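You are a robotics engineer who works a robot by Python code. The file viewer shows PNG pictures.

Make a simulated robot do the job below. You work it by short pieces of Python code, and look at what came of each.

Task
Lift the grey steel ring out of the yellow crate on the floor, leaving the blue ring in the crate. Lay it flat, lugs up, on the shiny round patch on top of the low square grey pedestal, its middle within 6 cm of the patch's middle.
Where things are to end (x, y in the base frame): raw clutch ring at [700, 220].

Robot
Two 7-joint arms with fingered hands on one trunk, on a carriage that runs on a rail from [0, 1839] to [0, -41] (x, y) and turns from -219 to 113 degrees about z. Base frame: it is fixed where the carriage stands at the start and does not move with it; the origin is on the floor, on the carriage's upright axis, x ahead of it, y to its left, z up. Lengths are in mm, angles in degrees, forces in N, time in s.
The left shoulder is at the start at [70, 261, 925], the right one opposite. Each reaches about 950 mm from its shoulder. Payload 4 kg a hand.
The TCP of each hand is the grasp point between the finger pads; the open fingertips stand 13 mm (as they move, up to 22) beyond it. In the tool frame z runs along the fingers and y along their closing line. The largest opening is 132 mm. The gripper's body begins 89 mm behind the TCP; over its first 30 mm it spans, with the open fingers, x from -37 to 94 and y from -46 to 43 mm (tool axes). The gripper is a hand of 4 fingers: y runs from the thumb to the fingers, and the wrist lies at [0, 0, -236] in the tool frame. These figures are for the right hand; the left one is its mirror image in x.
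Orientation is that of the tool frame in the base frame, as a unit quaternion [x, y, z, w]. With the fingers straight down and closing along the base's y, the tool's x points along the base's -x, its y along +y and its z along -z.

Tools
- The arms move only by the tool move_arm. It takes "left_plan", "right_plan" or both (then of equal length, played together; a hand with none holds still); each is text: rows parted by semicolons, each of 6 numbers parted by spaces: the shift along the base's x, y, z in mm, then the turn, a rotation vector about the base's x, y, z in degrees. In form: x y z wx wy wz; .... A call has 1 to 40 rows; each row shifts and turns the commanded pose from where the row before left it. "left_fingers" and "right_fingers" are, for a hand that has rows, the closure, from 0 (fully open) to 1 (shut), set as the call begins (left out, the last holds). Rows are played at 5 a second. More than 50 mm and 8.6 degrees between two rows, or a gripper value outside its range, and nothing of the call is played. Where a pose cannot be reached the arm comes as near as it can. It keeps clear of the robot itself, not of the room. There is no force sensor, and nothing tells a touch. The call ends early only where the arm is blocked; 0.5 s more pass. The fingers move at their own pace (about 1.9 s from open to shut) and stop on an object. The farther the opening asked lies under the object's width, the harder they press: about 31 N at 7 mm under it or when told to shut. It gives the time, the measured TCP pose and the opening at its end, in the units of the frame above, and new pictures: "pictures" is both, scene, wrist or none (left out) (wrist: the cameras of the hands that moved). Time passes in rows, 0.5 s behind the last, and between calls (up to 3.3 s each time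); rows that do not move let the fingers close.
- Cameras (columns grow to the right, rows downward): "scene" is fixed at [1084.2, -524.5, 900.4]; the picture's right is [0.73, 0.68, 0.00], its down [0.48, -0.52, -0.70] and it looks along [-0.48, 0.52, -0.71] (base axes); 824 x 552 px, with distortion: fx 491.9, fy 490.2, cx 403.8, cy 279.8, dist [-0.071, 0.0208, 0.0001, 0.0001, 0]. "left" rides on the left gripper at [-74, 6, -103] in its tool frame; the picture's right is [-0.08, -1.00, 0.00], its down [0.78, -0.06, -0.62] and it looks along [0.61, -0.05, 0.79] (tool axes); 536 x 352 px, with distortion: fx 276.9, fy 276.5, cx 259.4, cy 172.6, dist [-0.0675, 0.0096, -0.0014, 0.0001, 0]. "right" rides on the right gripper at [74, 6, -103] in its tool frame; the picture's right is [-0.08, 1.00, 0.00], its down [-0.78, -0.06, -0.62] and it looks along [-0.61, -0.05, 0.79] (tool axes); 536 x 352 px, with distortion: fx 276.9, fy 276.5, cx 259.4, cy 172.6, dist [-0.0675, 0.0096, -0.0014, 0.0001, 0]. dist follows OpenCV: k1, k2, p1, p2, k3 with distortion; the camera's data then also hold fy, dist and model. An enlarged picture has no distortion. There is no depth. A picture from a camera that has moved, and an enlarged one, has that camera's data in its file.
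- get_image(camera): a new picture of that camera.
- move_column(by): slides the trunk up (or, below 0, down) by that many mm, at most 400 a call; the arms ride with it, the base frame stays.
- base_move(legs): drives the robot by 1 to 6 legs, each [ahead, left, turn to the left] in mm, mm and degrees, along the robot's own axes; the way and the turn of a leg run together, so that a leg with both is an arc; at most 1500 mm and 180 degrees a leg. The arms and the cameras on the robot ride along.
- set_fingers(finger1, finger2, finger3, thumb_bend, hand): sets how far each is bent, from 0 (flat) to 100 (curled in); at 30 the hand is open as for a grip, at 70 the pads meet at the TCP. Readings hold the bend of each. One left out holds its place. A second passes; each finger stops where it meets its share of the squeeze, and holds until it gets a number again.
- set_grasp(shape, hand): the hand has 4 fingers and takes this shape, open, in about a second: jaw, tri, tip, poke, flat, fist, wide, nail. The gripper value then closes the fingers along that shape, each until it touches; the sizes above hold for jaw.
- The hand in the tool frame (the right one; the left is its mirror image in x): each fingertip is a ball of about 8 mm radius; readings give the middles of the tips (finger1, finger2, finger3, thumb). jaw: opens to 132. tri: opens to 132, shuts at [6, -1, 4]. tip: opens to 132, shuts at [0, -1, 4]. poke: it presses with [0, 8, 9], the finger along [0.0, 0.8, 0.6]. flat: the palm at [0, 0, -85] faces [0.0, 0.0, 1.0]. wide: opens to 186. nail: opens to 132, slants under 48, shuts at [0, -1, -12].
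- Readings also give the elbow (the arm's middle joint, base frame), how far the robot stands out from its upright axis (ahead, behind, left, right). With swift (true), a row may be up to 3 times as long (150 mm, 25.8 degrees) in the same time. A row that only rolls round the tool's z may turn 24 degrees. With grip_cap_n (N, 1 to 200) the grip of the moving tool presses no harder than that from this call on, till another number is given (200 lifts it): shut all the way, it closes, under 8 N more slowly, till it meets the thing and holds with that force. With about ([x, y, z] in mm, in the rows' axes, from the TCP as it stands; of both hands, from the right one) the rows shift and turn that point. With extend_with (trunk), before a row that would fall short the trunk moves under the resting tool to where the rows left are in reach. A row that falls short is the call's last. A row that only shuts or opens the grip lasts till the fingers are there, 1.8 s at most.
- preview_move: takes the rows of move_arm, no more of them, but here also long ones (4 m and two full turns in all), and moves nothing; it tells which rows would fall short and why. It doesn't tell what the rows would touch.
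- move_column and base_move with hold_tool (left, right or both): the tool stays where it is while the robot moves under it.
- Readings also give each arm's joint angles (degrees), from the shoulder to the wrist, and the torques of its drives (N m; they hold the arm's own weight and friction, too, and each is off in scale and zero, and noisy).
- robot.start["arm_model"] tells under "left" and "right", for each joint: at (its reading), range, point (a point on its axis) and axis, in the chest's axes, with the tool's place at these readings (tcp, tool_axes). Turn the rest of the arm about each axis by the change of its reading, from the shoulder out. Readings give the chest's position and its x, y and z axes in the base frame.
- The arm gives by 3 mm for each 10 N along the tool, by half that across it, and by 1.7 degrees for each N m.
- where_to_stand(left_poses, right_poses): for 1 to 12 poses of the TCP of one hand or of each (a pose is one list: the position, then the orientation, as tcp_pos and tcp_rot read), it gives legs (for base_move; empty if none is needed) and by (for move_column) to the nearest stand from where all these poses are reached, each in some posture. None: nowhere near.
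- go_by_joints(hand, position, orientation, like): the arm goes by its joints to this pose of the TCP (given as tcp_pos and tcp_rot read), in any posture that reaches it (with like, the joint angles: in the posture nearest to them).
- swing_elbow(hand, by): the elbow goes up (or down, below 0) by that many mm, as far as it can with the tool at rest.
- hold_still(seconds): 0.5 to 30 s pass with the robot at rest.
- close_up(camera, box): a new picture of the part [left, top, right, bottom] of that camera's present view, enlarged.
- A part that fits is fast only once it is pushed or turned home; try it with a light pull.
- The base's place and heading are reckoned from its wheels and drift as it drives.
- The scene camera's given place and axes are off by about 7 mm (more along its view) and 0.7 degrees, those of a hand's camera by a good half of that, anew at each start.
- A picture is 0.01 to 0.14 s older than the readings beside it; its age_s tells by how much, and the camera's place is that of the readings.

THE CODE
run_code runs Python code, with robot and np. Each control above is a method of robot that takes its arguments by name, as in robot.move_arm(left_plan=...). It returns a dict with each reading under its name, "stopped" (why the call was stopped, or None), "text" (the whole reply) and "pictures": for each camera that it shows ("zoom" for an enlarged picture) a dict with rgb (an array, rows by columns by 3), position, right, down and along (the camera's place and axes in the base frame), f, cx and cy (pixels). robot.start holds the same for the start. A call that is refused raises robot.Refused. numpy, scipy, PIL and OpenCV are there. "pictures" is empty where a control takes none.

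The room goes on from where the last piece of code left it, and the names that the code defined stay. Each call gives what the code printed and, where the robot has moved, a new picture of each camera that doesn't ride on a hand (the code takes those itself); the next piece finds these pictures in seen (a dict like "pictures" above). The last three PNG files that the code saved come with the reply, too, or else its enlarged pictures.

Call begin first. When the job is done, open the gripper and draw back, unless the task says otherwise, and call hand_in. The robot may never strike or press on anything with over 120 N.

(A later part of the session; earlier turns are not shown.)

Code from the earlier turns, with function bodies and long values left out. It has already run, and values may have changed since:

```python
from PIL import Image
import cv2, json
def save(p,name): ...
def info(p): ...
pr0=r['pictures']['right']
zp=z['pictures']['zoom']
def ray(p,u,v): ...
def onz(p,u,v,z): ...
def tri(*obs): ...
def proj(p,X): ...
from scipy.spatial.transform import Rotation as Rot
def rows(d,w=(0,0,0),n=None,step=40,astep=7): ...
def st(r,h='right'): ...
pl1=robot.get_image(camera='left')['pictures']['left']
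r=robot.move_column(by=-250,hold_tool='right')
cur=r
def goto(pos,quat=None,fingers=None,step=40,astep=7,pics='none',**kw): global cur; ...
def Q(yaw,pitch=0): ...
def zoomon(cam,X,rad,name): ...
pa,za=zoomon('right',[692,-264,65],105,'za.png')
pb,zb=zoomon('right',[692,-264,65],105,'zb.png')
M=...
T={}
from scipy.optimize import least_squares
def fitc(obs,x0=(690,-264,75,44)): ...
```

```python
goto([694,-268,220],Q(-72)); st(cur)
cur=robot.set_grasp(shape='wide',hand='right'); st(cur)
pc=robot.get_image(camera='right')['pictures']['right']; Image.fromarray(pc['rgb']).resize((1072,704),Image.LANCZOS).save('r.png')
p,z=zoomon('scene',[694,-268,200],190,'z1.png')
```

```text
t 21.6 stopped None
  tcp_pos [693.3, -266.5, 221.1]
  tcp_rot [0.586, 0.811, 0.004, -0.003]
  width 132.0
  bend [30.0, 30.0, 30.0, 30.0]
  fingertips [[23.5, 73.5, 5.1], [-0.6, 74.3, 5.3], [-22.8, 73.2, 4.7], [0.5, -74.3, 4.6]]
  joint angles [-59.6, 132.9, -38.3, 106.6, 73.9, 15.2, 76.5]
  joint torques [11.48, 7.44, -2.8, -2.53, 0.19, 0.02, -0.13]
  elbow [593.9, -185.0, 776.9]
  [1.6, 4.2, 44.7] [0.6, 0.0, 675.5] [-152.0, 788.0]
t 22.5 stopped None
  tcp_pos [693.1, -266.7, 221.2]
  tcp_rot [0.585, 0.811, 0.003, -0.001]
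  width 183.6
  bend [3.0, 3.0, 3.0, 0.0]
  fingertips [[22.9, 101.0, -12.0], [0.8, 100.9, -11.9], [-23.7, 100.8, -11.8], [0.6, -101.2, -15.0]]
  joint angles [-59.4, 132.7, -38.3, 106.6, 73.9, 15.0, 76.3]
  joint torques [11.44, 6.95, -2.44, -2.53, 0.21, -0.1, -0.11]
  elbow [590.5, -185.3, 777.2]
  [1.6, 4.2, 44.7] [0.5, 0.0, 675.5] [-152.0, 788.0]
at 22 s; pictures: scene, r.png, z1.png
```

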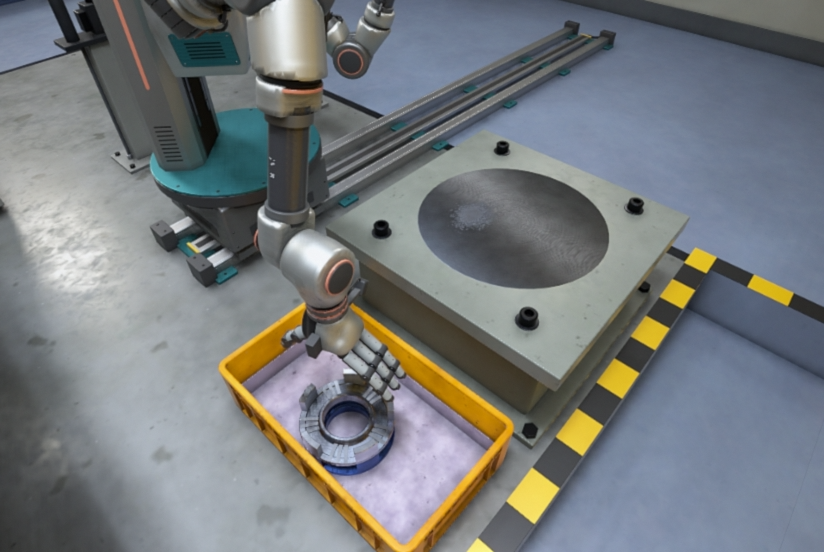

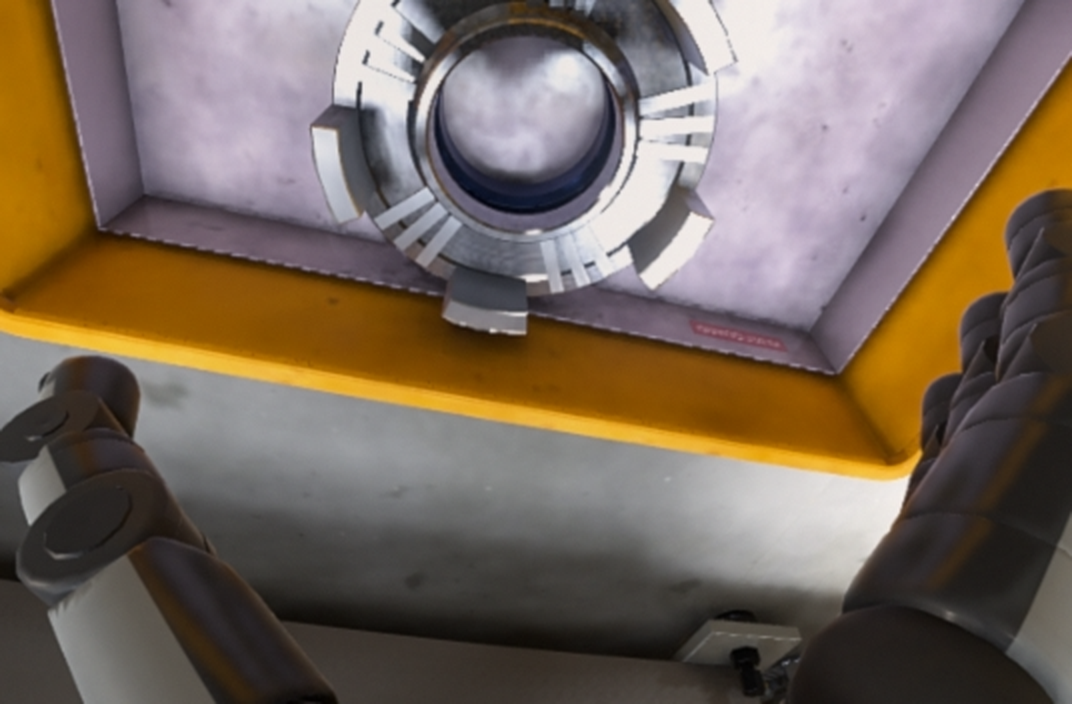

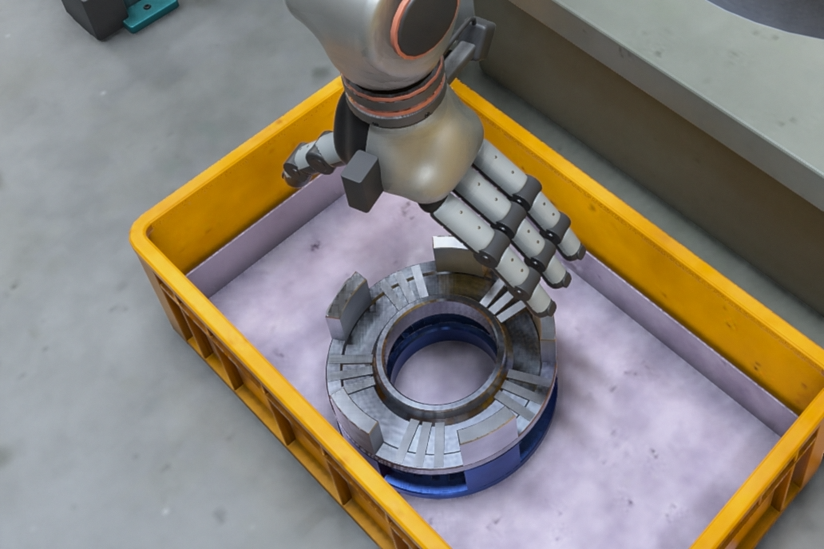

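```python
def totool(X,r=None):
    r=r or cur; return Rot.from_quat(r['right_tcp_rot']).inv().apply(np.array(X)-np.array(r['right_tcp_pos']))
def fromtool(X,r=None):
    r=r or cur; return Rot.from_quat(r['right_tcp_rot']).apply(np.array(X,float))+np.array(r['right_tcp_pos'])
def ontoolx(p,u,v,x,r=None):
    r=r or cur;o,d=ray(p,u,v);o=totool(o,r);d=Rot.from_quat(r['right_tcp_rot']).inv().apply(d);return (o+d*(x-o[0])/d[0]).round(1)
print('wide thumb joints',[ontoolx(pc,u/2,v/2,11) for u,v in [(88,520),(40,425)]],'tip',ontoolx(pc,48,196,0))
print('tips proj',proj(pc,fromtool(cur['right_fingertips']))*2)
r0=robot.start
print('jaw thumb joints',[ontoolx(pr0,u,v,11,r0) for u,v in [(90,235),(95,179)]],'finger',[ontoolx(pr0,u,v,34,r0) for u,v in [(490,158),(463,106)]])
# side view from the scene camera: turn so that the closing line runs along the picture
goto([694,-268,260],Q(-47)); 
p,z=zoomon('scene',fromtool([0,0,-50]),100,'z1.png'); zw=z; rw=cur
cur=robot.move_arm(right_plan=rows([0,0,0],n=3),right_fingers=0.15); st(cur)
p,z=zoomon('scene',fromtool([0,0,-50]),100,'z2.png')
pc2=robot.get_image(camera='right')['pictures']['right']; Image.fromarray(pc2['rgb']).resize((1072,704),Image.LANCZOS).save('r.png')
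```

```text
wide thumb joints [array([ 11. , -65. , -59.5]), array([ 11. , -88.6, -38.6])] tip [  0.  -97.5 -17. ]
tips proj [[1037.10283063  229.15985866]
 [ 988.575269    321.50874892]
 [ 944.3875531   402.89314113]
 [  85.28844904  384.95265722]]
jaw thumb joints [array([ 11. , -54.3, -45.3]), array([ 11. , -67.2, -15.1])] finger [array([ 34. ,  62.7, -46.4]), array([ 34. ,  73.1, -16.6])]
t 24.8 stopped None
  tcp_pos [693.0, -268.5, 262.5]
  tcp_rot [0.399, 0.917, -0.001, 0.0]
  width 158.6
  bend [18.0, 18.0, 18.0, 9.0]
  fingertips [[22.3, 87.2, -2.3], [0.0, 87.4, -2.8], [-22.9, 87.1, -3.4], [0.1, -87.9, -4.4]]
  joint angles [-50.4, 134.0, -45.6, 108.9, 58.4, 15.5, 64.4]
  joint torques [10.95, 9.46, -2.85, -3.12, 0.27, -0.08, -0.13]
  elbow [574.6, -194.9, 812.8]
  [1.6, 4.2, 44.7] [0.1, 0.4, 674.2] [-152.0, 788.0]
at 25 s; pictures: scene, z1.png, z2.png, r.png
```

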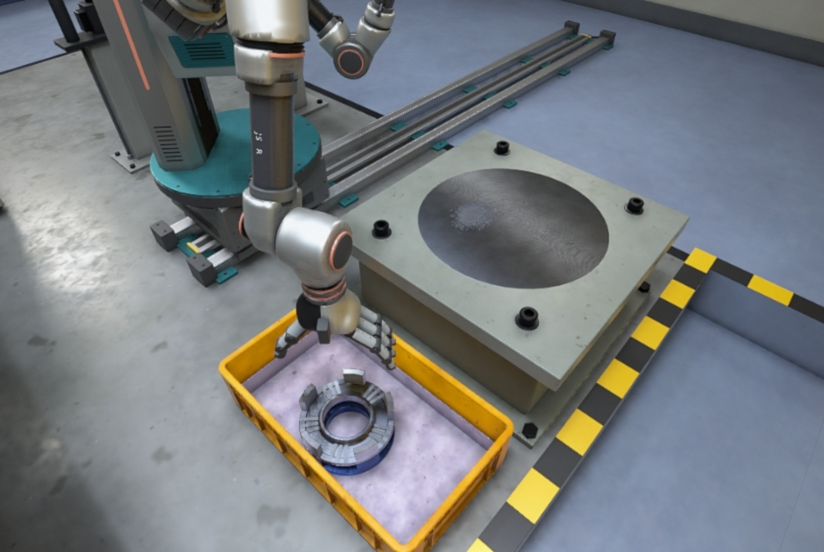

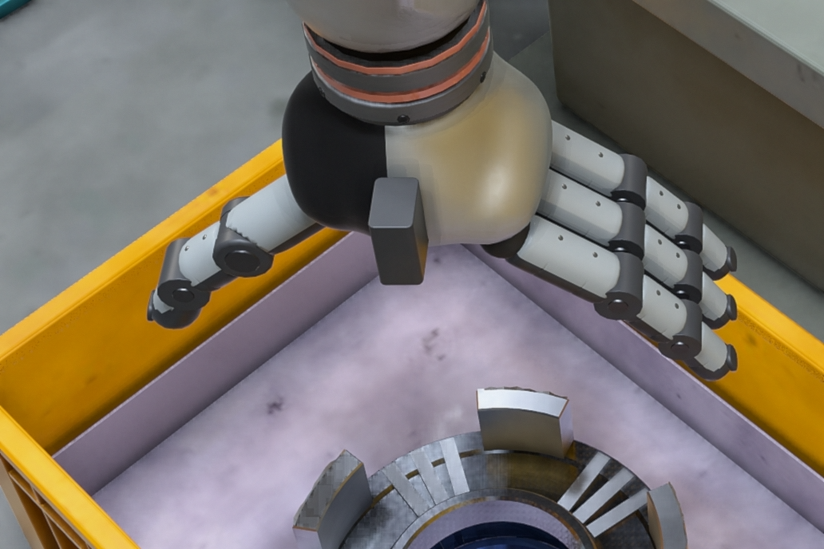

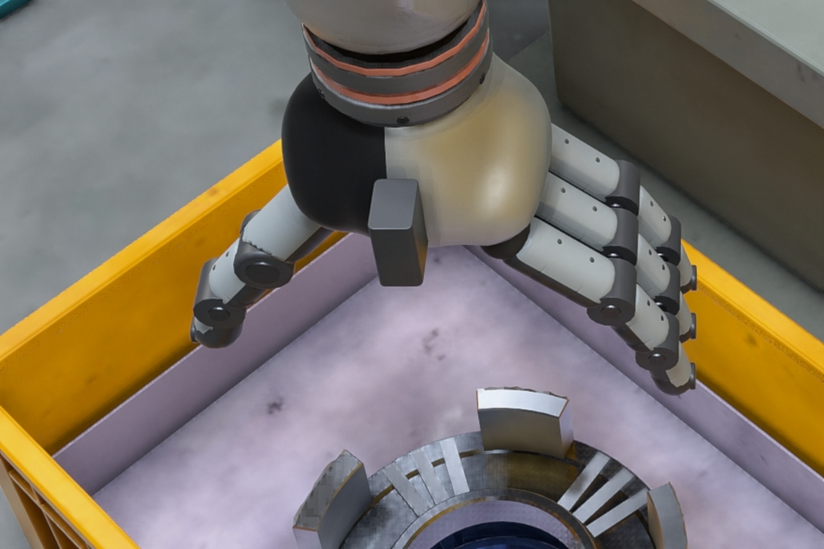

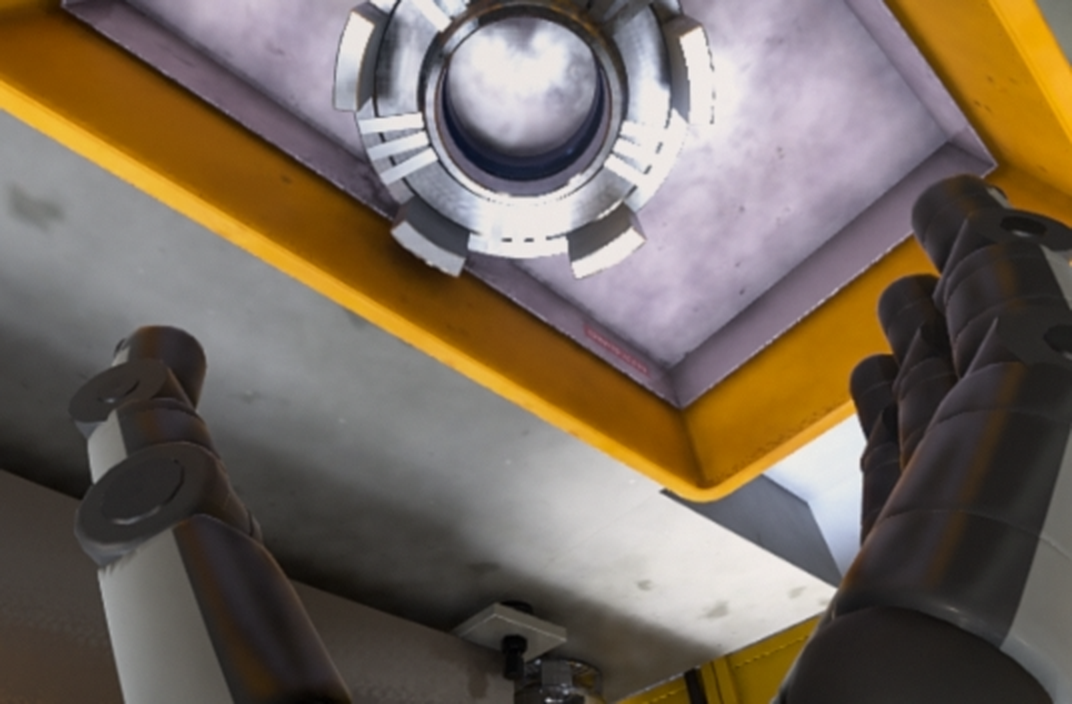

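```python
cur=robot.set_grasp(shape='jaw',hand='right')
ims=[];G={}
for c in (0.3,0.5,0.65,0.8):
    cur=robot.move_arm(right_plan=rows([0,0,0],n=4),right_fingers=c); print(c,cur['right_width'],cur['right_bend'],cur['right_fingertips'])
    p,z=zoomon('scene',fromtool([0,0,-30]),70,'t.png'); w=robot.get_image(camera='right')['pictures']['right']
    G[c]=(cur,z,w)
    ims.append(np.hstack([cv2.resize(z['rgb'],(528,352)),w['rgb']]))
Image.fromarray(np.vstack(ims[:2])).save('a.png');Image.fromarray(np.vstack(ims[2:])).save('b.png')
import os; os.remove('t.png')
```

```text
0.3 89.2 [42.0, 42.0, 42.0, 43.0] [[22.8, 53.1, 5.5], [-0.3, 53.1, 6.7], [-23.4, 53.9, 5.6], [-0.2, -56.2, 4.3]]
0.5 65.1 [50.0, 50.0, 50.0, 50.0] [[23.6, 39.9, 4.3], [0.3, 39.7, 5.3], [-23.0, 40.2, 4.7], [0.1, -42.5, 4.7]]
0.65 46.7 [56.0, 56.0, 56.0, 56.0] [[23.4, 31.2, 5.0], [0.3, 31.5, 4.2], [-23.5, 30.4, 5.0], [-0.1, -32.8, 2.4]]
0.8 26.3 [62.0, 62.0, 62.0, 62.0] [[22.6, 20.5, 5.0], [-0.4, 21.0, 4.9], [-23.3, 21.2, 5.3], [0.2, -21.9, 3.0]]
at 34 s; pictures: scene, a.png, b.png
```

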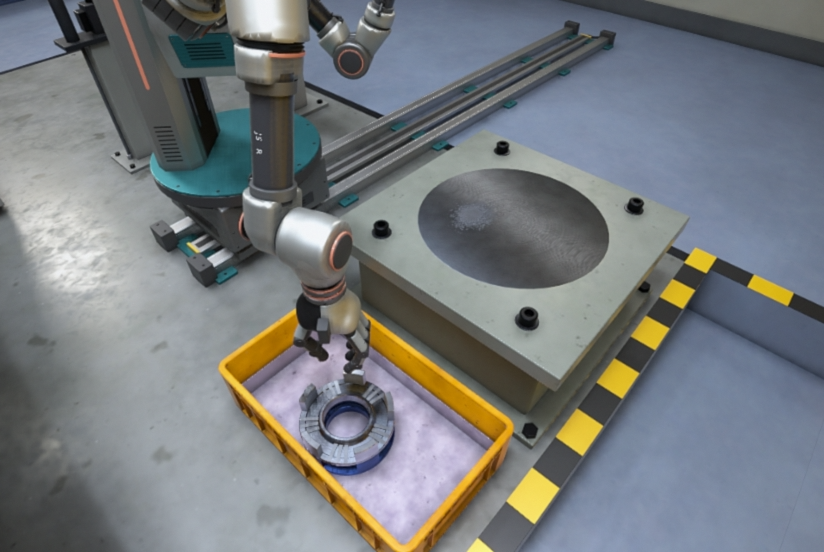

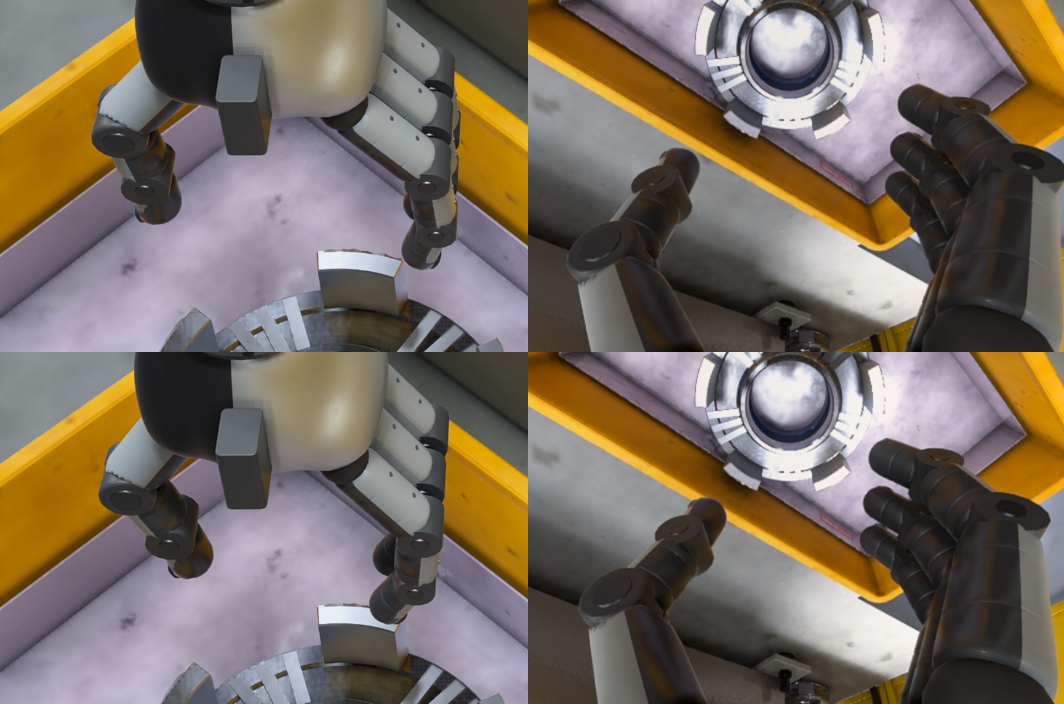

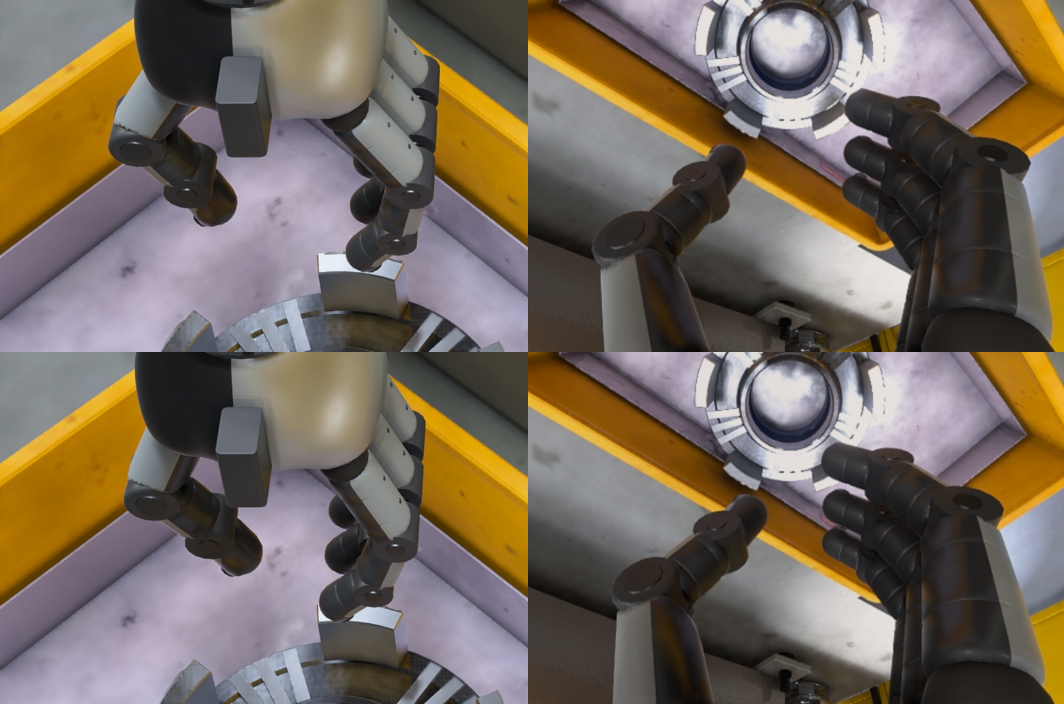

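```python
C=np.array([694.5,-268.5]); u=np.array([np.cos(np.radians(18)),np.sin(np.radians(18)),0])
def QT(yaw,tilt): return (Rot.from_quat(Q(yaw))*Rot.from_euler('x',tilt,degrees=True)).as_quat()
qg=QT(-72,11); print(Rot.from_quat(qg).as_matrix().round(2))
Pg=np.r_[C,62]-64*u; print(Pg)
def overlay(p,name,C=C,dz=0,k=2,r=None):
    im=cv2.resize(p['rgb'],None,fx=k,fy=k,interpolation=cv2.INTER_CUBIC).copy()
    def arc(R,z,a0=0,a1=360,col=(255,0,0),n=90):
        a=np.radians(np.linspace(a0,a1,n));q=proj(p,np.c_[C[0]+R*np.cos(a),C[1]+R*np.sin(a),np.full(n,z+dz)])
        for x,y in (q+.5)*k-.5: cv2.circle(im,(int(round(x)),int(round(y))),1,col,-1)
    arc(43.6,74);arc(43.6,56,col=(0,255,255));arc(88.5,63,col=(0,255,0))
    for a in (-18,54,126,198,270): arc(88.5,98,a-14.5,a+14.5,n=8);arc(77,98,a-14.5,a+14.5,n=8)
    for x,y in (proj(p,fromtool((r or cur)['right_fingertips'],r))+.5)*k-.5: cv2.drawMarker(im,(int(x),int(y)),(255,255,0),cv2.MARKER_CROSS,10)
    Image.fromarray(im).save(name)
goto(Pg+[0,0,140],qg,fingers=0.3)
goto(Pg+[0,0,75],qg,step=25,pics='wrist'); st(cur); pd=cur['pictures']['right']; rd=cur
overlay(pd,'o.png'); Image.fromarray(cv2.resize(pd['rgb'],None,fx=2,fy=2,interpolation=cv2.INTER_CUBIC)).save('r.png')
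p,z=zoomon('scene',[670,-275,90],110,'z1.png')
```

```text
[[-0.31  0.93 -0.18]
 [ 0.95  0.3  -0.06]
 [ 0.   -0.19 -0.98]]
[ 633.63238296 -288.27708764   62.        ]
t 36.0 stopped None
  tcp_pos [633.3, -289.2, 144.8]
  tcp_rot [0.584, 0.806, -0.075, -0.059]
  width 92.3
  bend [42.0, 42.0, 42.0, 42.0]
  fingertips [[23.5, 53.7, 6.0], [0.5, 53.7, 5.8], [-23.6, 53.6, 6.6], [0.5, -56.4, 3.5]]
  joint angles [-66.5, 108.3, -17.6, 82.4, -29.3, 25.9, 162.3]
  joint torques [6.99, 6.05, 1.62, -2.84, 0.25, 0.01, -0.12]
  elbow [566.1, -314.1, 692.2]
  [1.6, 4.2, 44.7] [-0.6, -1.0, 675.0] [-152.0, 788.0]
at 36 s; pictures: scene, o.png, r.png, z1.png
```

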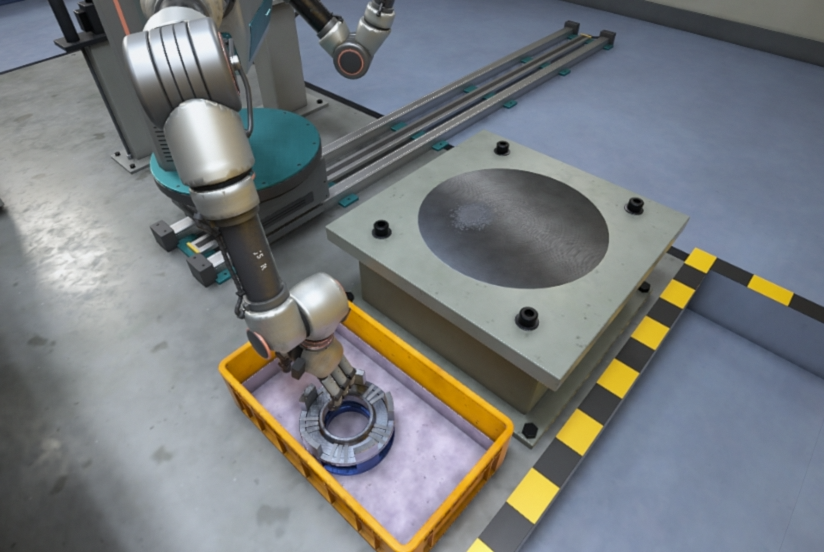

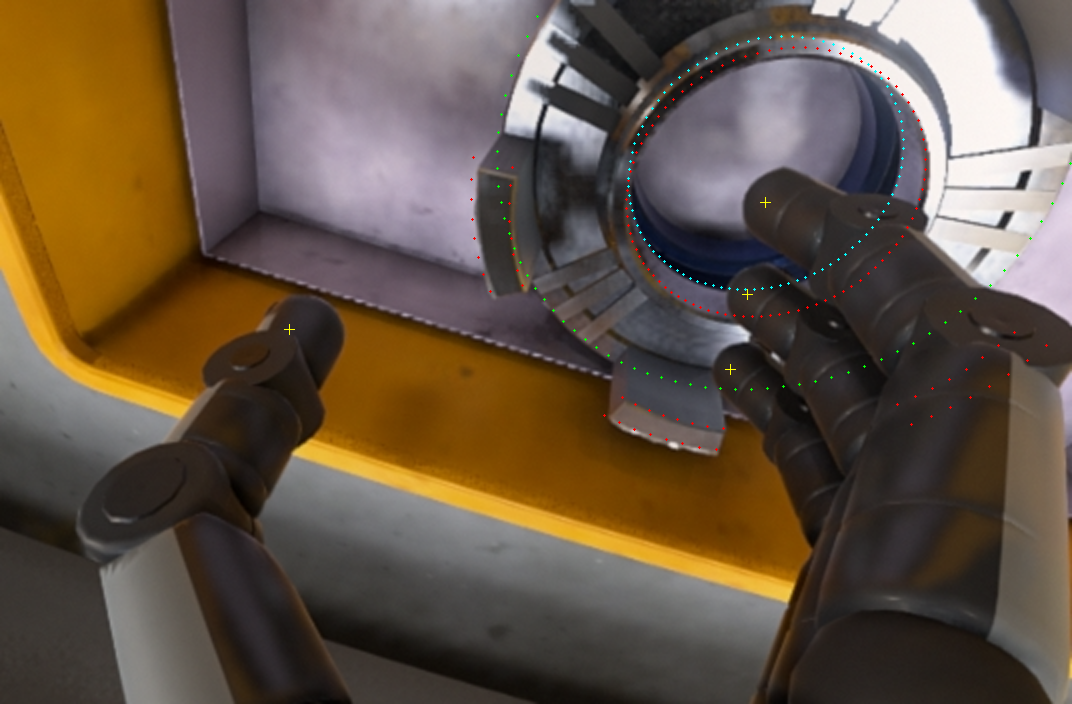

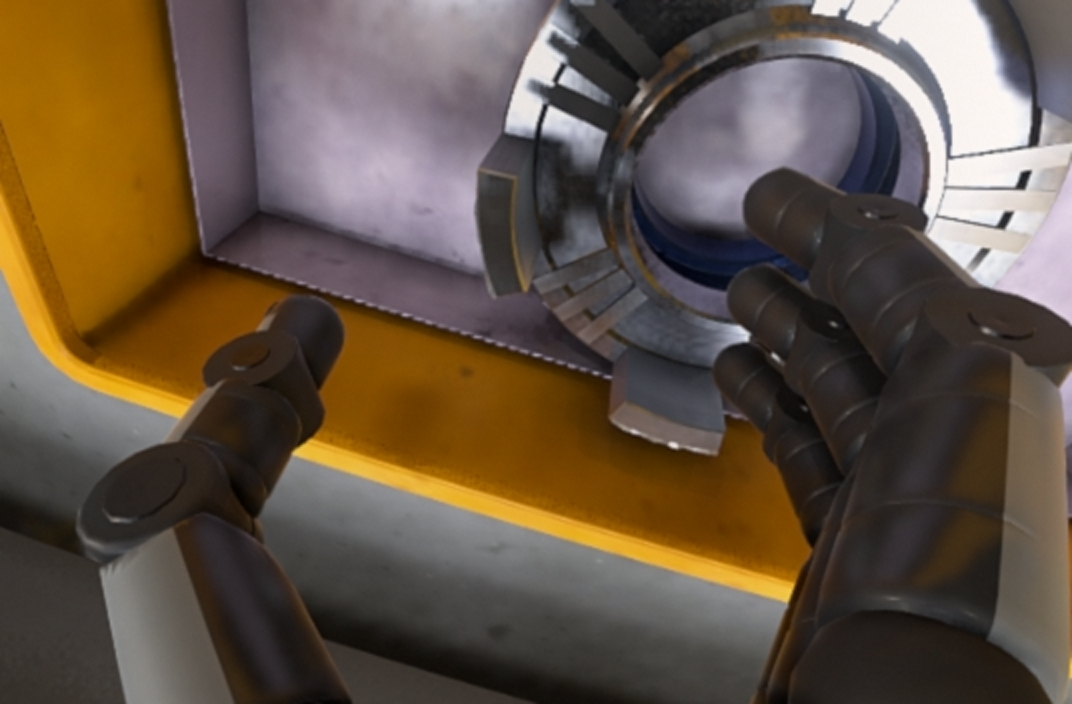

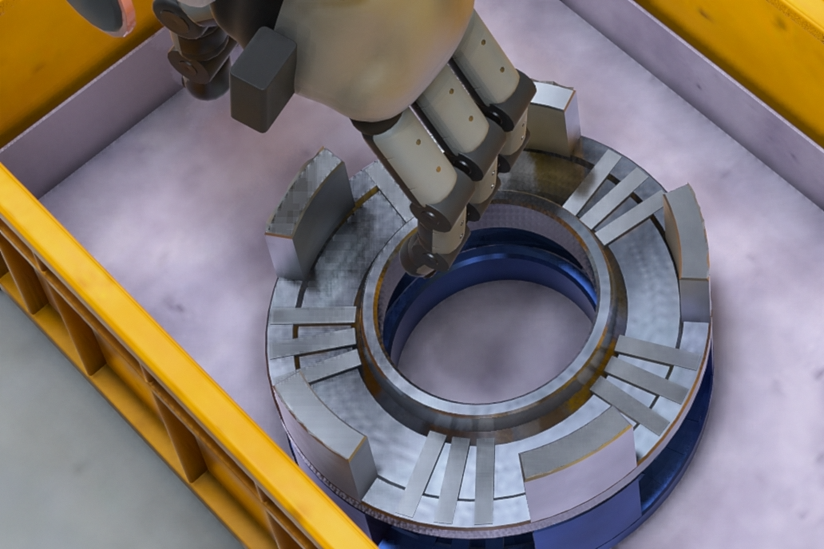

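```python
am=robot.start['arm_model']['right']
def fk(q):
    R=np.eye(3);t=np.zeros(3);pts=[]
    for i in range(7):
        a=np.array(am['axis'][i]);p=np.array(am['point'][i]);pts.append(R@p+t)
        Ri=Rot.from_rotvec(a/np.linalg.norm(a)*np.radians(q[i]-am['at'][i])).as_matrix()
        t=R@(p-Ri@p)+t;R=R@Ri
    return R@np.array(am['tcp'])+t,R@np.array(am['tool_axes']).T,pts
def fkw(q,hd=44.7,cz=675):
    p,R,pts=fk(q);B=Rot.from_euler('z',hd,degrees=True).as_matrix();return B@p+[0,0,cz],B@R,B@pts[3]+[0,0,cz]
print(fkw(cur['right_joint angles']))
rg=np.array(am['range'])
def ik(pos,quat,q0,hd=44.7,cz=675,ez=None):
    Rt=Rot.from_quat(quat).as_matrix()
    def f(q):
        p,R,e=fkw(q,hd,cz);o=np.r_[p-pos,200*Rot.from_matrix(R@Rt.T).as_rotvec()]
        return np.r_[o,0.3*(e[2]-ez)] if ez else o
    s=least_squares(f,np.clip(q0,rg[:,0]+.1,rg[:,1]-.1),bounds=(rg[:,0],rg[:,1]));return s.x.round(0),round(float(np.abs(s.fun[:6]).max()),1),fkw(s.x,hd,cz)[2].round(0)
C=np.array([694.0,-270.7]);Pg=np.r_[C,62]-64*u
for nm,pos,qq,cz in [('grip',Pg,qg,675),('up',Pg+[0,0,290],qg,675),('upcol',Pg+[0,0,290],qg,800),('place',[639,200,275],qg,675),('place',[639,200,275],qg,800),('place-30',[668,165,275],QT(-30,11),675),('place-30',[668,165,275],QT(-30,11),800)]:
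    for ez in (450,550,650,750):
        print(nm,cz,ez,ik(np.array(pos),qq,[0,60,-50,100,40,-50,60],cz=cz,ez=ez))
```

```text
(array([ 632.67974653, -290.02117452,  145.02648392]), array([[-0.30651043,  0.93389945, -0.18407613],
       [ 0.95184441,  0.30206609, -0.05242921],
       [ 0.00663912, -0.19128186, -0.98151288]]), array([ 563.20349692, -311.70713879,  690.75192121]))
grip 675 450 (array([-24.,  51.,   3.,  86.,  57., -76.,  19.]), 0.0, array([ 392., -389.,  450.]))
grip 675 550 (array([-15.,  73., -33.,  87.,  77., -52.,  30.]), 0.0, array([ 477., -391.,  550.]))
grip 675 650 (array([  74.,   74., -147.,   88.,  101.,  -26.,   31.]), 2.1, array([ 558., -313.,  618.]))
grip 675 750 (array([  75.,   76., -147.,   90.,   97.,  -27.,   34.]), 7.8, array([ 554., -322.,  623.]))
up 675 450 (array([ -38.,   53.,   49.,  119.,   72., -115.,   28.]), 5.3, array([ 374., -437.,  502.]))
up 675 550 (array([ -49.,   59.,   53.,  118.,   78., -108.,   31.]), 0.0, array([ 384., -455.,  550.]))
up 675 650 (array([  97.,  113., -109.,  119.,   87.,  -90.,   33.]), 0.0, array([ 399., -470.,  650.]))
up 675 750 (array([ 50., 112., -78., 119.,  97., -70.,  32.]), 0.0, array([ 427., -447.,  750.]))
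upcol 800 450 (array([ -19.,   35.,   36.,  108.,   42., -115.,    9.]), 7.4, array([ 340., -350.,  512.]))
upcol 800 550 (array([ -26.,   42.,   33.,  108.,   52., -111.,   17.]), 0.0, array([ 353., -387.,  550.]))
upcol 800 650 (array([-44.,  58.,  32., 109.,  68., -92.,  27.]), 0.0, array([ 383., -444.,  650.]))
upcol 800 750 (array([ 107.,  108., -138.,  110.,   80.,  -72.,   33.]), 0.0, array([ 430., -450.,  750.]))
place 675 450 (array([  43.,   31.,  -39.,   88.,   59., -111.,   63.]), 0.0, array([528., -88., 450.]))
place 675 550 (array([ 63.,  43., -75.,  89.,  81., -90.,  71.]), 0.0, array([ 585., -113.,  550.]))
place 675 650 (array([  87.,   42., -111.,   89.,   99.,  -70.,   71.]), 0.0, array([603., -89., 650.]))
place 675 750 (array([ 107.,   26., -147.,   87.,  129.,  -49.,   59.]), 0.2, array([577.,  -8., 747.]))
place 800 450 (array([  31.,    5.,   -8.,   67.,   15., -106.,   34.]), 2.8, array([411.,  -3., 499.]))
place 800 550 (array([ 40.,  27., -46.,  72.,  54., -94.,  56.]), 0.0, array([505., -77., 550.]))
place 800 650 (array([ 62.,  37., -90.,  75.,  82., -73.,  65.]), 0.0, array([571., -79., 650.]))
place 800 750 (array([  85.,   28., -134.,   74.,  115.,  -49.,   61.]), 0.0, array([581.,  -7., 750.]))
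place-30 675 450 (array([  43.,   31.,  -39.,   87.,   52., -115.,   18.]), 0.0, array([529., -93., 450.]))
place-30 675 550 (array([ 63.,  44., -75.,  89.,  76., -95.,  28.]), 0.0, array([ 585., -121.,  550.]))
place-30 675 650 (array([  87.,   43., -113.,   89.,   94.,  -75.,   30.]), 0.0, array([604., -97., 650.]))
place-30 675 750 (array([ 106.,   29., -147.,   88.,  119.,  -54.,   23.]), 0.4, array([583., -22., 743.]))
place-30 800 450 (array([  32.,    6.,   -8.,   65.,    7., -106.,  -11.]), 3.0, array([415.,  -7., 500.]))
place-30 800 550 (array([ 39.,  28., -46.,  71.,  47., -98.,  12.]), 0.0, array([506., -81., 550.]))
place-30 800 650 (array([ 62.,  38., -91.,  74.,  77., -77.,  24.]), 0.0, array([572., -85., 650.]))
place-30 800 750 (array([  85.,   29., -136.,   74.,  108.,  -53.,   23.]), 0.0, array([583., -14., 750.]))
at 36 s; pictures: none, as the robot has not moved
```

```python
cur=robot.move_column(by=260); st(cur)
tp=(Pg+[0,0,340]).tolist()
like=ik(np.array(tp),qg,[-15,73,-33,87,77,-52,30],cz=935,ez=850); print(like)
cur=robot.go_by_joints(hand='right',position=tp,orientation=qg.tolist(),like=like[0].tolist()); st(cur)
```

```text
t 39.6 stopped None
  tcp_pos [633.3, -287.6, 403.8]
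  tcp_rot [0.584, 0.806, -0.076, -0.06]
  width 92.3
  bend [42.0, 42.0, 42.0, 42.0]
  fingertips [[23.5, 53.7, 6.0], [0.5, 53.7, 5.8], [-23.6, 53.6, 6.6], [0.5, -56.4, 3.5]]
  joint angles [-65.7, 108.2, -17.8, 82.5, -30.1, 26.3, 162.8]
  joint torques [7.44, 7.49, 0.36, -2.2, 0.14, 0.08, -0.06]
  elbow [561.5, -311.7, 949.2]
  [1.6, 4.2, 44.7] [1.1, -0.4, 932.5] [-412.0, 528.0]
(array([-48.,  75.,   8., 100.,  77., -62.,  32.]), 0.0, array([ 454., -426.,  850.]))
t 42.7 stopped None
  tcp_pos [632.6, -291.0, 402.5]
  tcp_rot [0.584, 0.806, -0.076, -0.056]
  width 91.8
  bend [42.0, 42.0, 42.0, 42.0]
  fingertips [[23.5, 53.7, 6.0], [0.5, 53.7, 5.8], [-23.6, 53.6, 6.6], [0.5, -56.4, 3.5]]
  joint angles [-48.0, 73.8, 9.2, 100.2, 75.7, -62.8, 31.8]
  joint torques [3.31, 11.59, 6.44, 1.31, -0.44, -0.27, -0.06]
  elbow [447.8, -429.1, 844.1]
  [1.6, 4.2, 44.7] [1.0, -0.1, 933.6] [-412.0, 528.0]
at 43 s; pictures: scene
```

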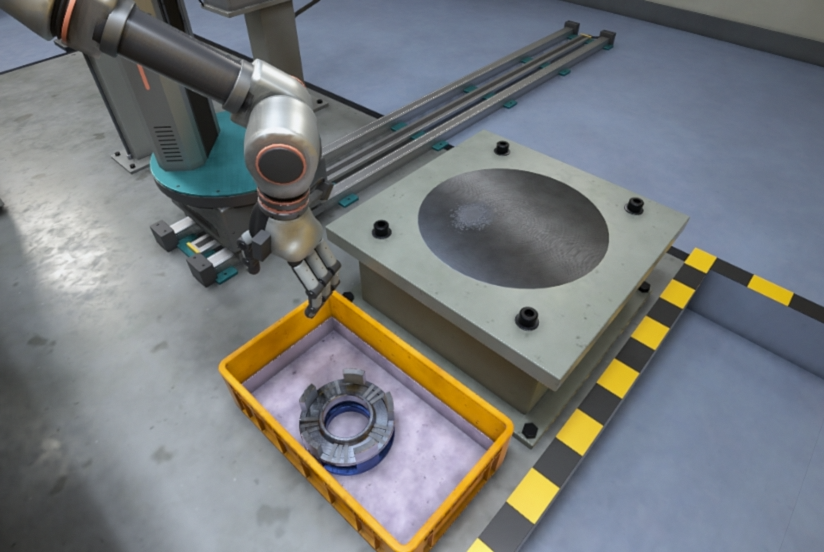

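```python
print(robot.preview_move(right_plan=rows([0,0,-40])+';'+rows([10,490,0],step=30)+';'+rows([0,0,-90],step=30))['text'])
cur=robot.move_column(by=-260); st(cur)
print(robot.preview_move(right_plan='0 0 -80 0 0 0')['text'])
goto(Pg+[0,0,35],qg,step=10); st(cur)
cur=robot.hold_still(seconds=0.5); st(cur)
pe=robot.get_image(camera='right')['pictures']['right']; overlay(pe,'o.png',C=C)
p,z=zoomon('scene',[670,-275,80],90,'z1.png')
```

```text
every row is in reach
right fingertips at the last pose, as now bent (base frame): [[686.0, 237.0, 256.0], [693.0, 215.0, 256.0], [700.0, 193.0, 256.0], [590.0, 182.0, 279.0]]
t 46.4 stopped None
  tcp_pos [633.0, -290.6, 142.6]
  tcp_rot [0.585, 0.806, -0.076, -0.056]
  width 91.8
  bend [42.0, 42.0, 42.0, 42.0]
  fingertips [[23.5, 53.7, 6.0], [0.5, 53.7, 5.8], [-23.6, 53.6, 6.6], [0.5, -56.4, 3.5]]
  joint angles [-47.0, 73.6, 8.2, 99.8, 75.6, -63.0, 31.8]
  joint torques [3.15, 11.86, 6.16, 0.87, -0.55, -0.16, -0.08]
  elbow [449.3, -431.2, 585.6]
  [1.6, 4.2, 44.7] [-0.2, -0.6, 676.2] [-152.0, 788.0]
every row is in reach
right fingertips at the last pose, as now bent (base frame): [[675.0, -253.0, 46.0], [682.0, -274.0, 46.0], [690.0, -296.0, 46.0], [580.0, -308.0, 69.0]]
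t 47.8 stopped None
  tcp_pos [632.1, -290.9, 94.4]
  tcp_rot [0.585, 0.805, -0.081, -0.058]
  width 91.8
  bend [42.0, 42.0, 42.0, 42.0]
  fingertips [[23.5, 53.7, 6.0], [0.5, 53.7, 5.8], [-23.6, 53.6, 6.6], [0.5, -56.4, 3.5]]
  joint angles [-31.1, 68.7, -7.1, 92.3, 72.1, -63.2, 29.1]
  joint torques [2.75, 15.24, 6.65, 1.52, -0.53, -0.18, -0.01]
  elbow [444.6, -409.6, 540.3]
  [1.6, 4.2, 44.7] [-0.2, -0.6, 676.1] [-152.0, 788.0]
t 48.3 stopped None
  tcp_pos [632.1, -291.0, 94.7]
  tcp_rot [0.585, 0.805, -0.08, -0.058]
  width 91.8
  bend [42.0, 42.0, 42.0, 42.0]
  fingertips [[23.5, 53.7, 6.0], [0.5, 53.7, 5.8], [-23.6, 53.6, 6.6], [0.5, -56.4, 3.5]]
  joint angles [-31.3, 68.8, -7.0, 92.4, 72.1, -63.1, 29.2]
  joint torques [2.86, 15.19, 6.4, 1.58, -0.54, -0.19, -0.12]
  elbow [443.9, -412.4, 540.5]
  [1.6, 4.2, 44.7] [-0.2, -0.6, 676.1] [-152.0, 788.0]
at 48 s; pictures: scene, o.png, z1.png
```

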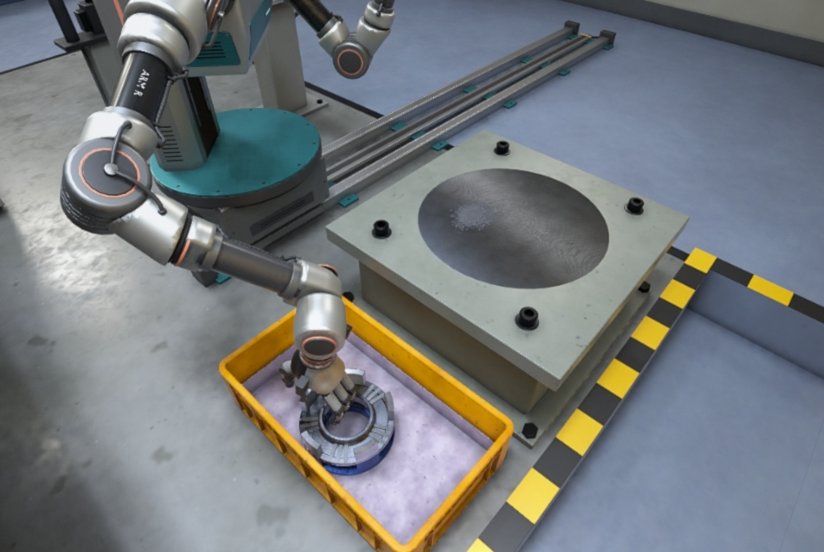

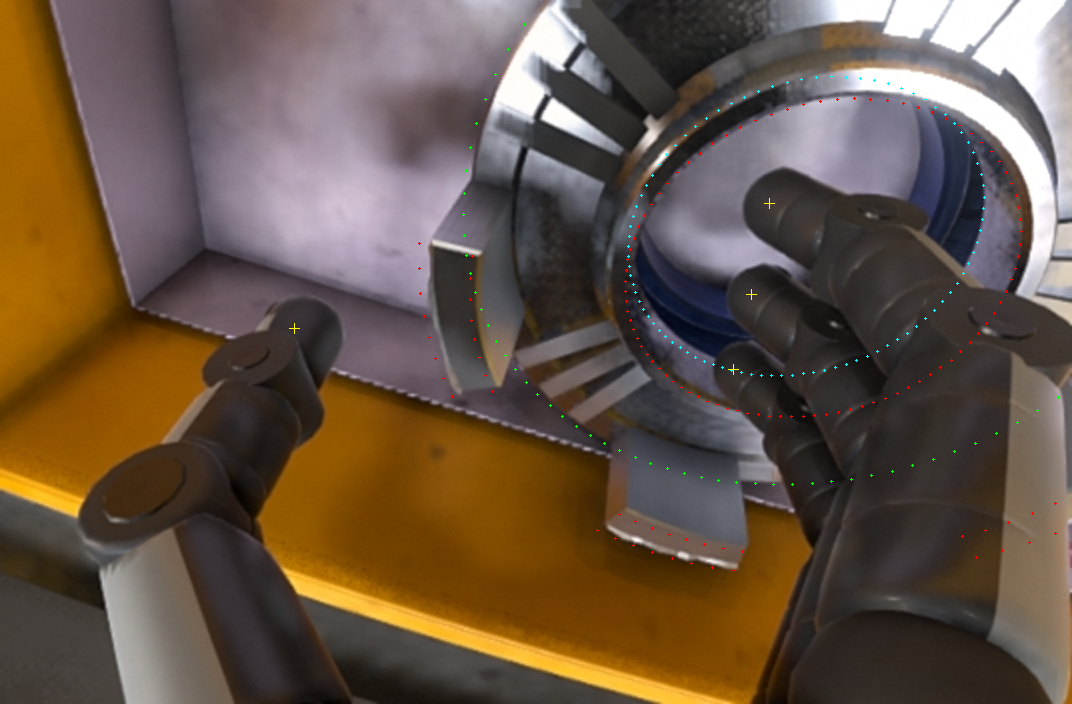

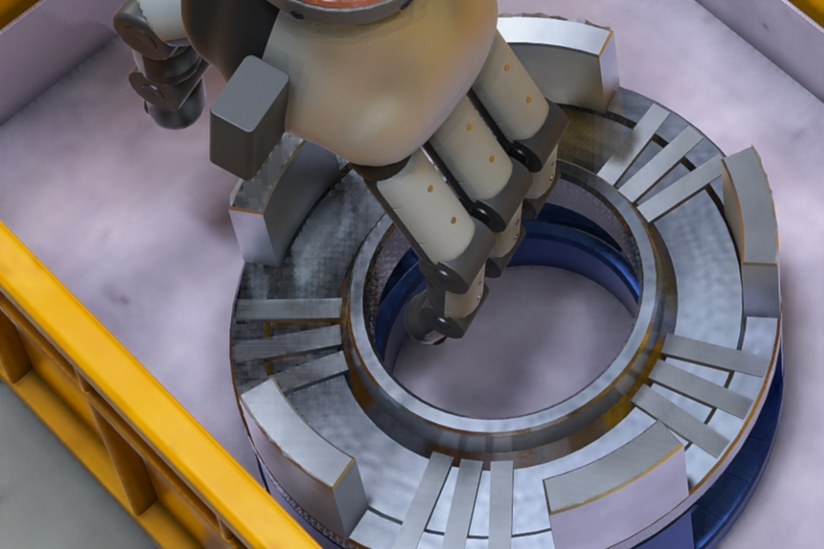

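```python
goto(Pg,qg,step=6); st(cur)
cur=robot.move_arm(right_plan=rows([0,0,0],n=3),right_fingers=0.5); st(cur); tq0=np.array(cur['right_joint torques'])
print(fromtool(cur['right_fingertips']).round(1))
pf=robot.get_image(camera='right')['pictures']['right']; overlay(pf,'o.png',C=C)
p,z=zoomon('scene',[670,-275,70],100,'z1.png')
```

```text
t 49.7 stopped None
  tcp_pos [634.8, -289.7, 62.7]
  tcp_rot [0.585, 0.805, -0.077, -0.058]
  width 91.8
  bend [42.0, 42.0, 42.0, 42.0]
  fingertips [[23.5, 53.7, 6.0], [0.5, 53.7, 5.8], [-23.6, 53.6, 6.6], [0.5, -56.4, 3.5]]
  joint angles [-23.8, 63.9, -12.2, 86.2, 69.3, -63.3, 26.0]
  joint torques [2.23, 15.95, 6.46, 1.69, -0.61, -0.15, -0.03]
  elbow [442.0, -400.5, 508.1]
  [1.6, 4.2, 44.7] [-0.1, -0.6, 676.1] [-152.0, 788.0]
t 51.3 stopped None
  tcp_pos [634.9, -289.7, 63.0]
  tcp_rot [0.585, 0.805, -0.076, -0.057]
  width 66.2
  bend [50.0, 50.0, 50.0, 50.0]
  fingertips [[23.0, 41.0, 4.9], [0.1, 40.8, 5.6], [-22.6, 40.9, 5.0], [-0.2, -43.7, 3.4]]
  joint angles [-23.9, 63.9, -12.2, 86.4, 69.2, -63.3, 26.1]
  joint torques [3.38, 15.52, 6.23, 1.74, -0.58, -0.3, -0.12]
  elbow [442.0, -400.5, 508.1]
  [1.6, 4.2, 44.7] [-0.2, -0.6, 676.1] [-152.0, 788.0]
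[[ 665.2 -255.7   50.5]
 [ 672.  -277.5   49.8]
 [ 679.2 -299.1   50.3]
 [ 593.5 -303.3   67.9]]
at 51 s; pictures: scene, o.png, z1.png
```

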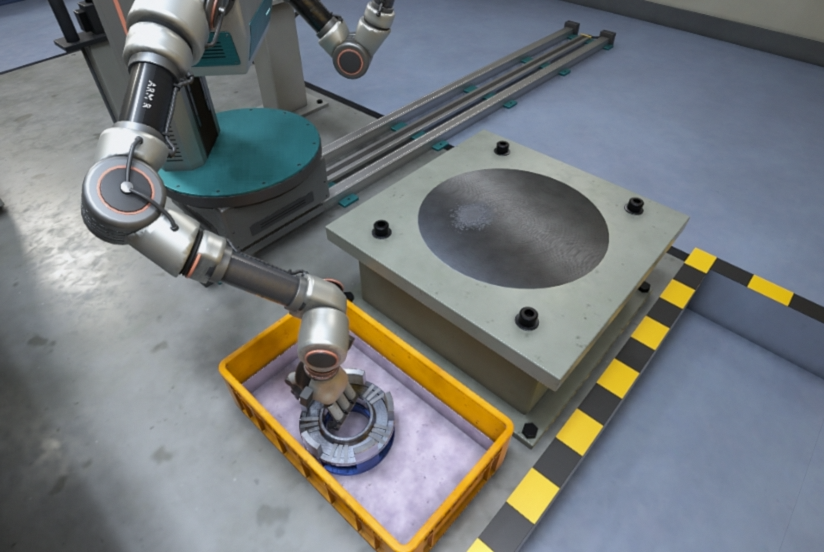

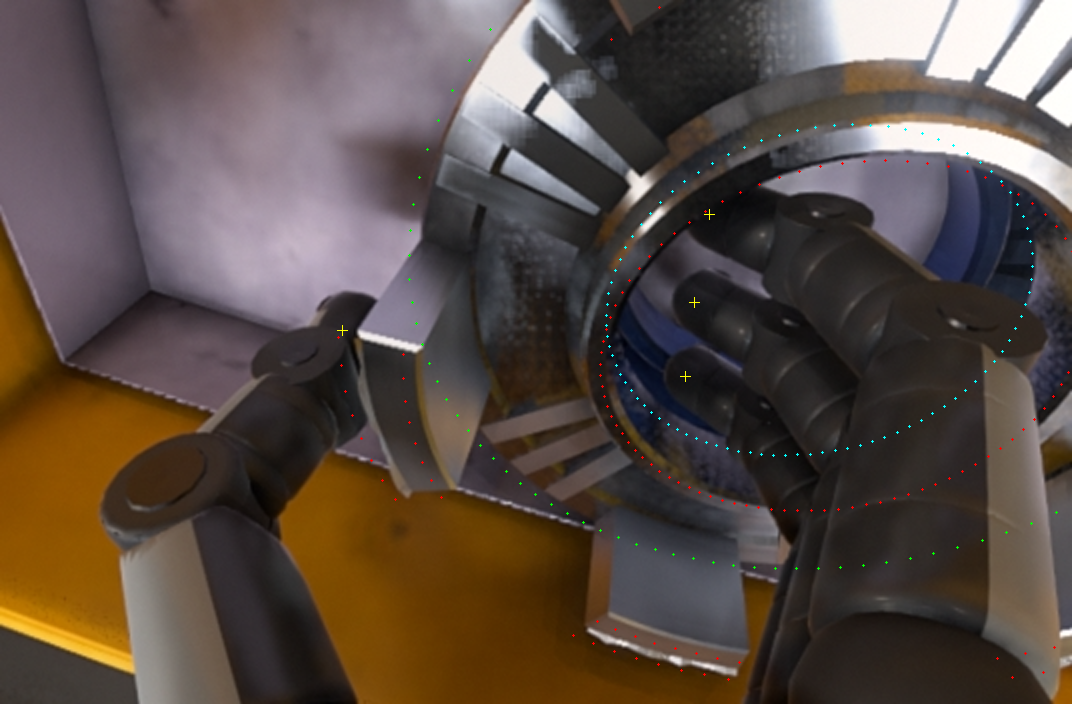

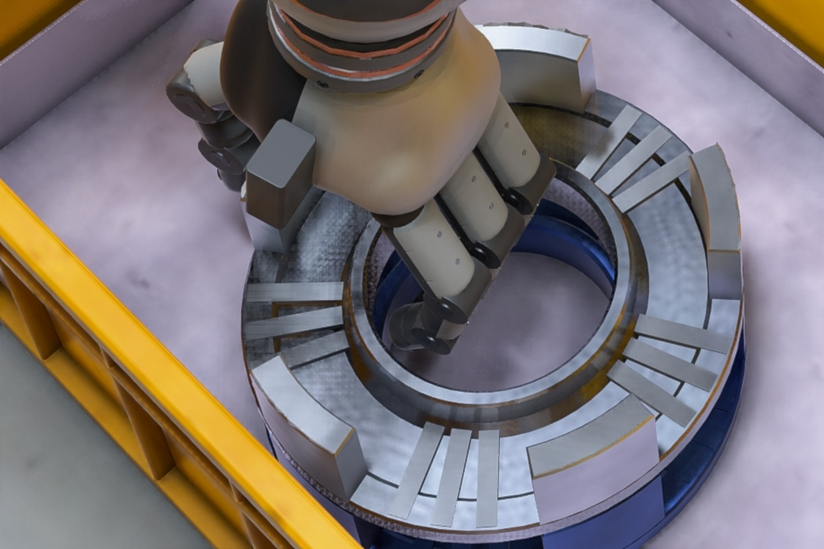

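```python
cur=robot.move_arm(right_plan=rows([0,0,0],n=8),right_fingers=1.0); st(cur)
print(fromtool(cur['right_fingertips']).round(1)); print([round(float(np.linalg.norm(x[:2]-C)),1) for x in fromtool(cur['right_fingertips'])])
pg=robot.get_image(camera='right')['pictures']['right']; overlay(pg,'o.png',C=C); rgp=cur
p,zg=zoomon('scene',[690,-270,60],120,'z1.png')
```

```text
t 53.7 stopped None
  tcp_pos [634.6, -289.7, 62.6]
  tcp_rot [0.586, 0.805, -0.075, -0.056]
  width 46.8
  bend [54.0, 60.0, 56.0, 55.0]
  fingertips [[22.4, 33.7, 5.3], [0.0, 25.1, 5.8], [-23.2, 32.2, 4.8], [-0.2, -33.0, 2.8]]
  joint angles [-24.3, 63.9, -12.0, 86.6, 68.9, -62.8, 26.4]
  joint torques [4.11, 16.7, 6.57, 1.2, -0.77, -0.19, -0.16]
  elbow [436.9, -400.3, 507.1]
  [1.6, 4.2, 44.7] [-0.2, -0.6, 676.1] [-152.0, 788.0]
[[ 658.3 -258.5   51.2]
 [ 657.  -282.4   52.2]
 [ 671.  -302.3   51.8]
 [ 603.3 -300.    66. ]]
[37.7, 38.8, 39.1, 95.3]
at 54 s; pictures: scene, o.png, z1.png
```

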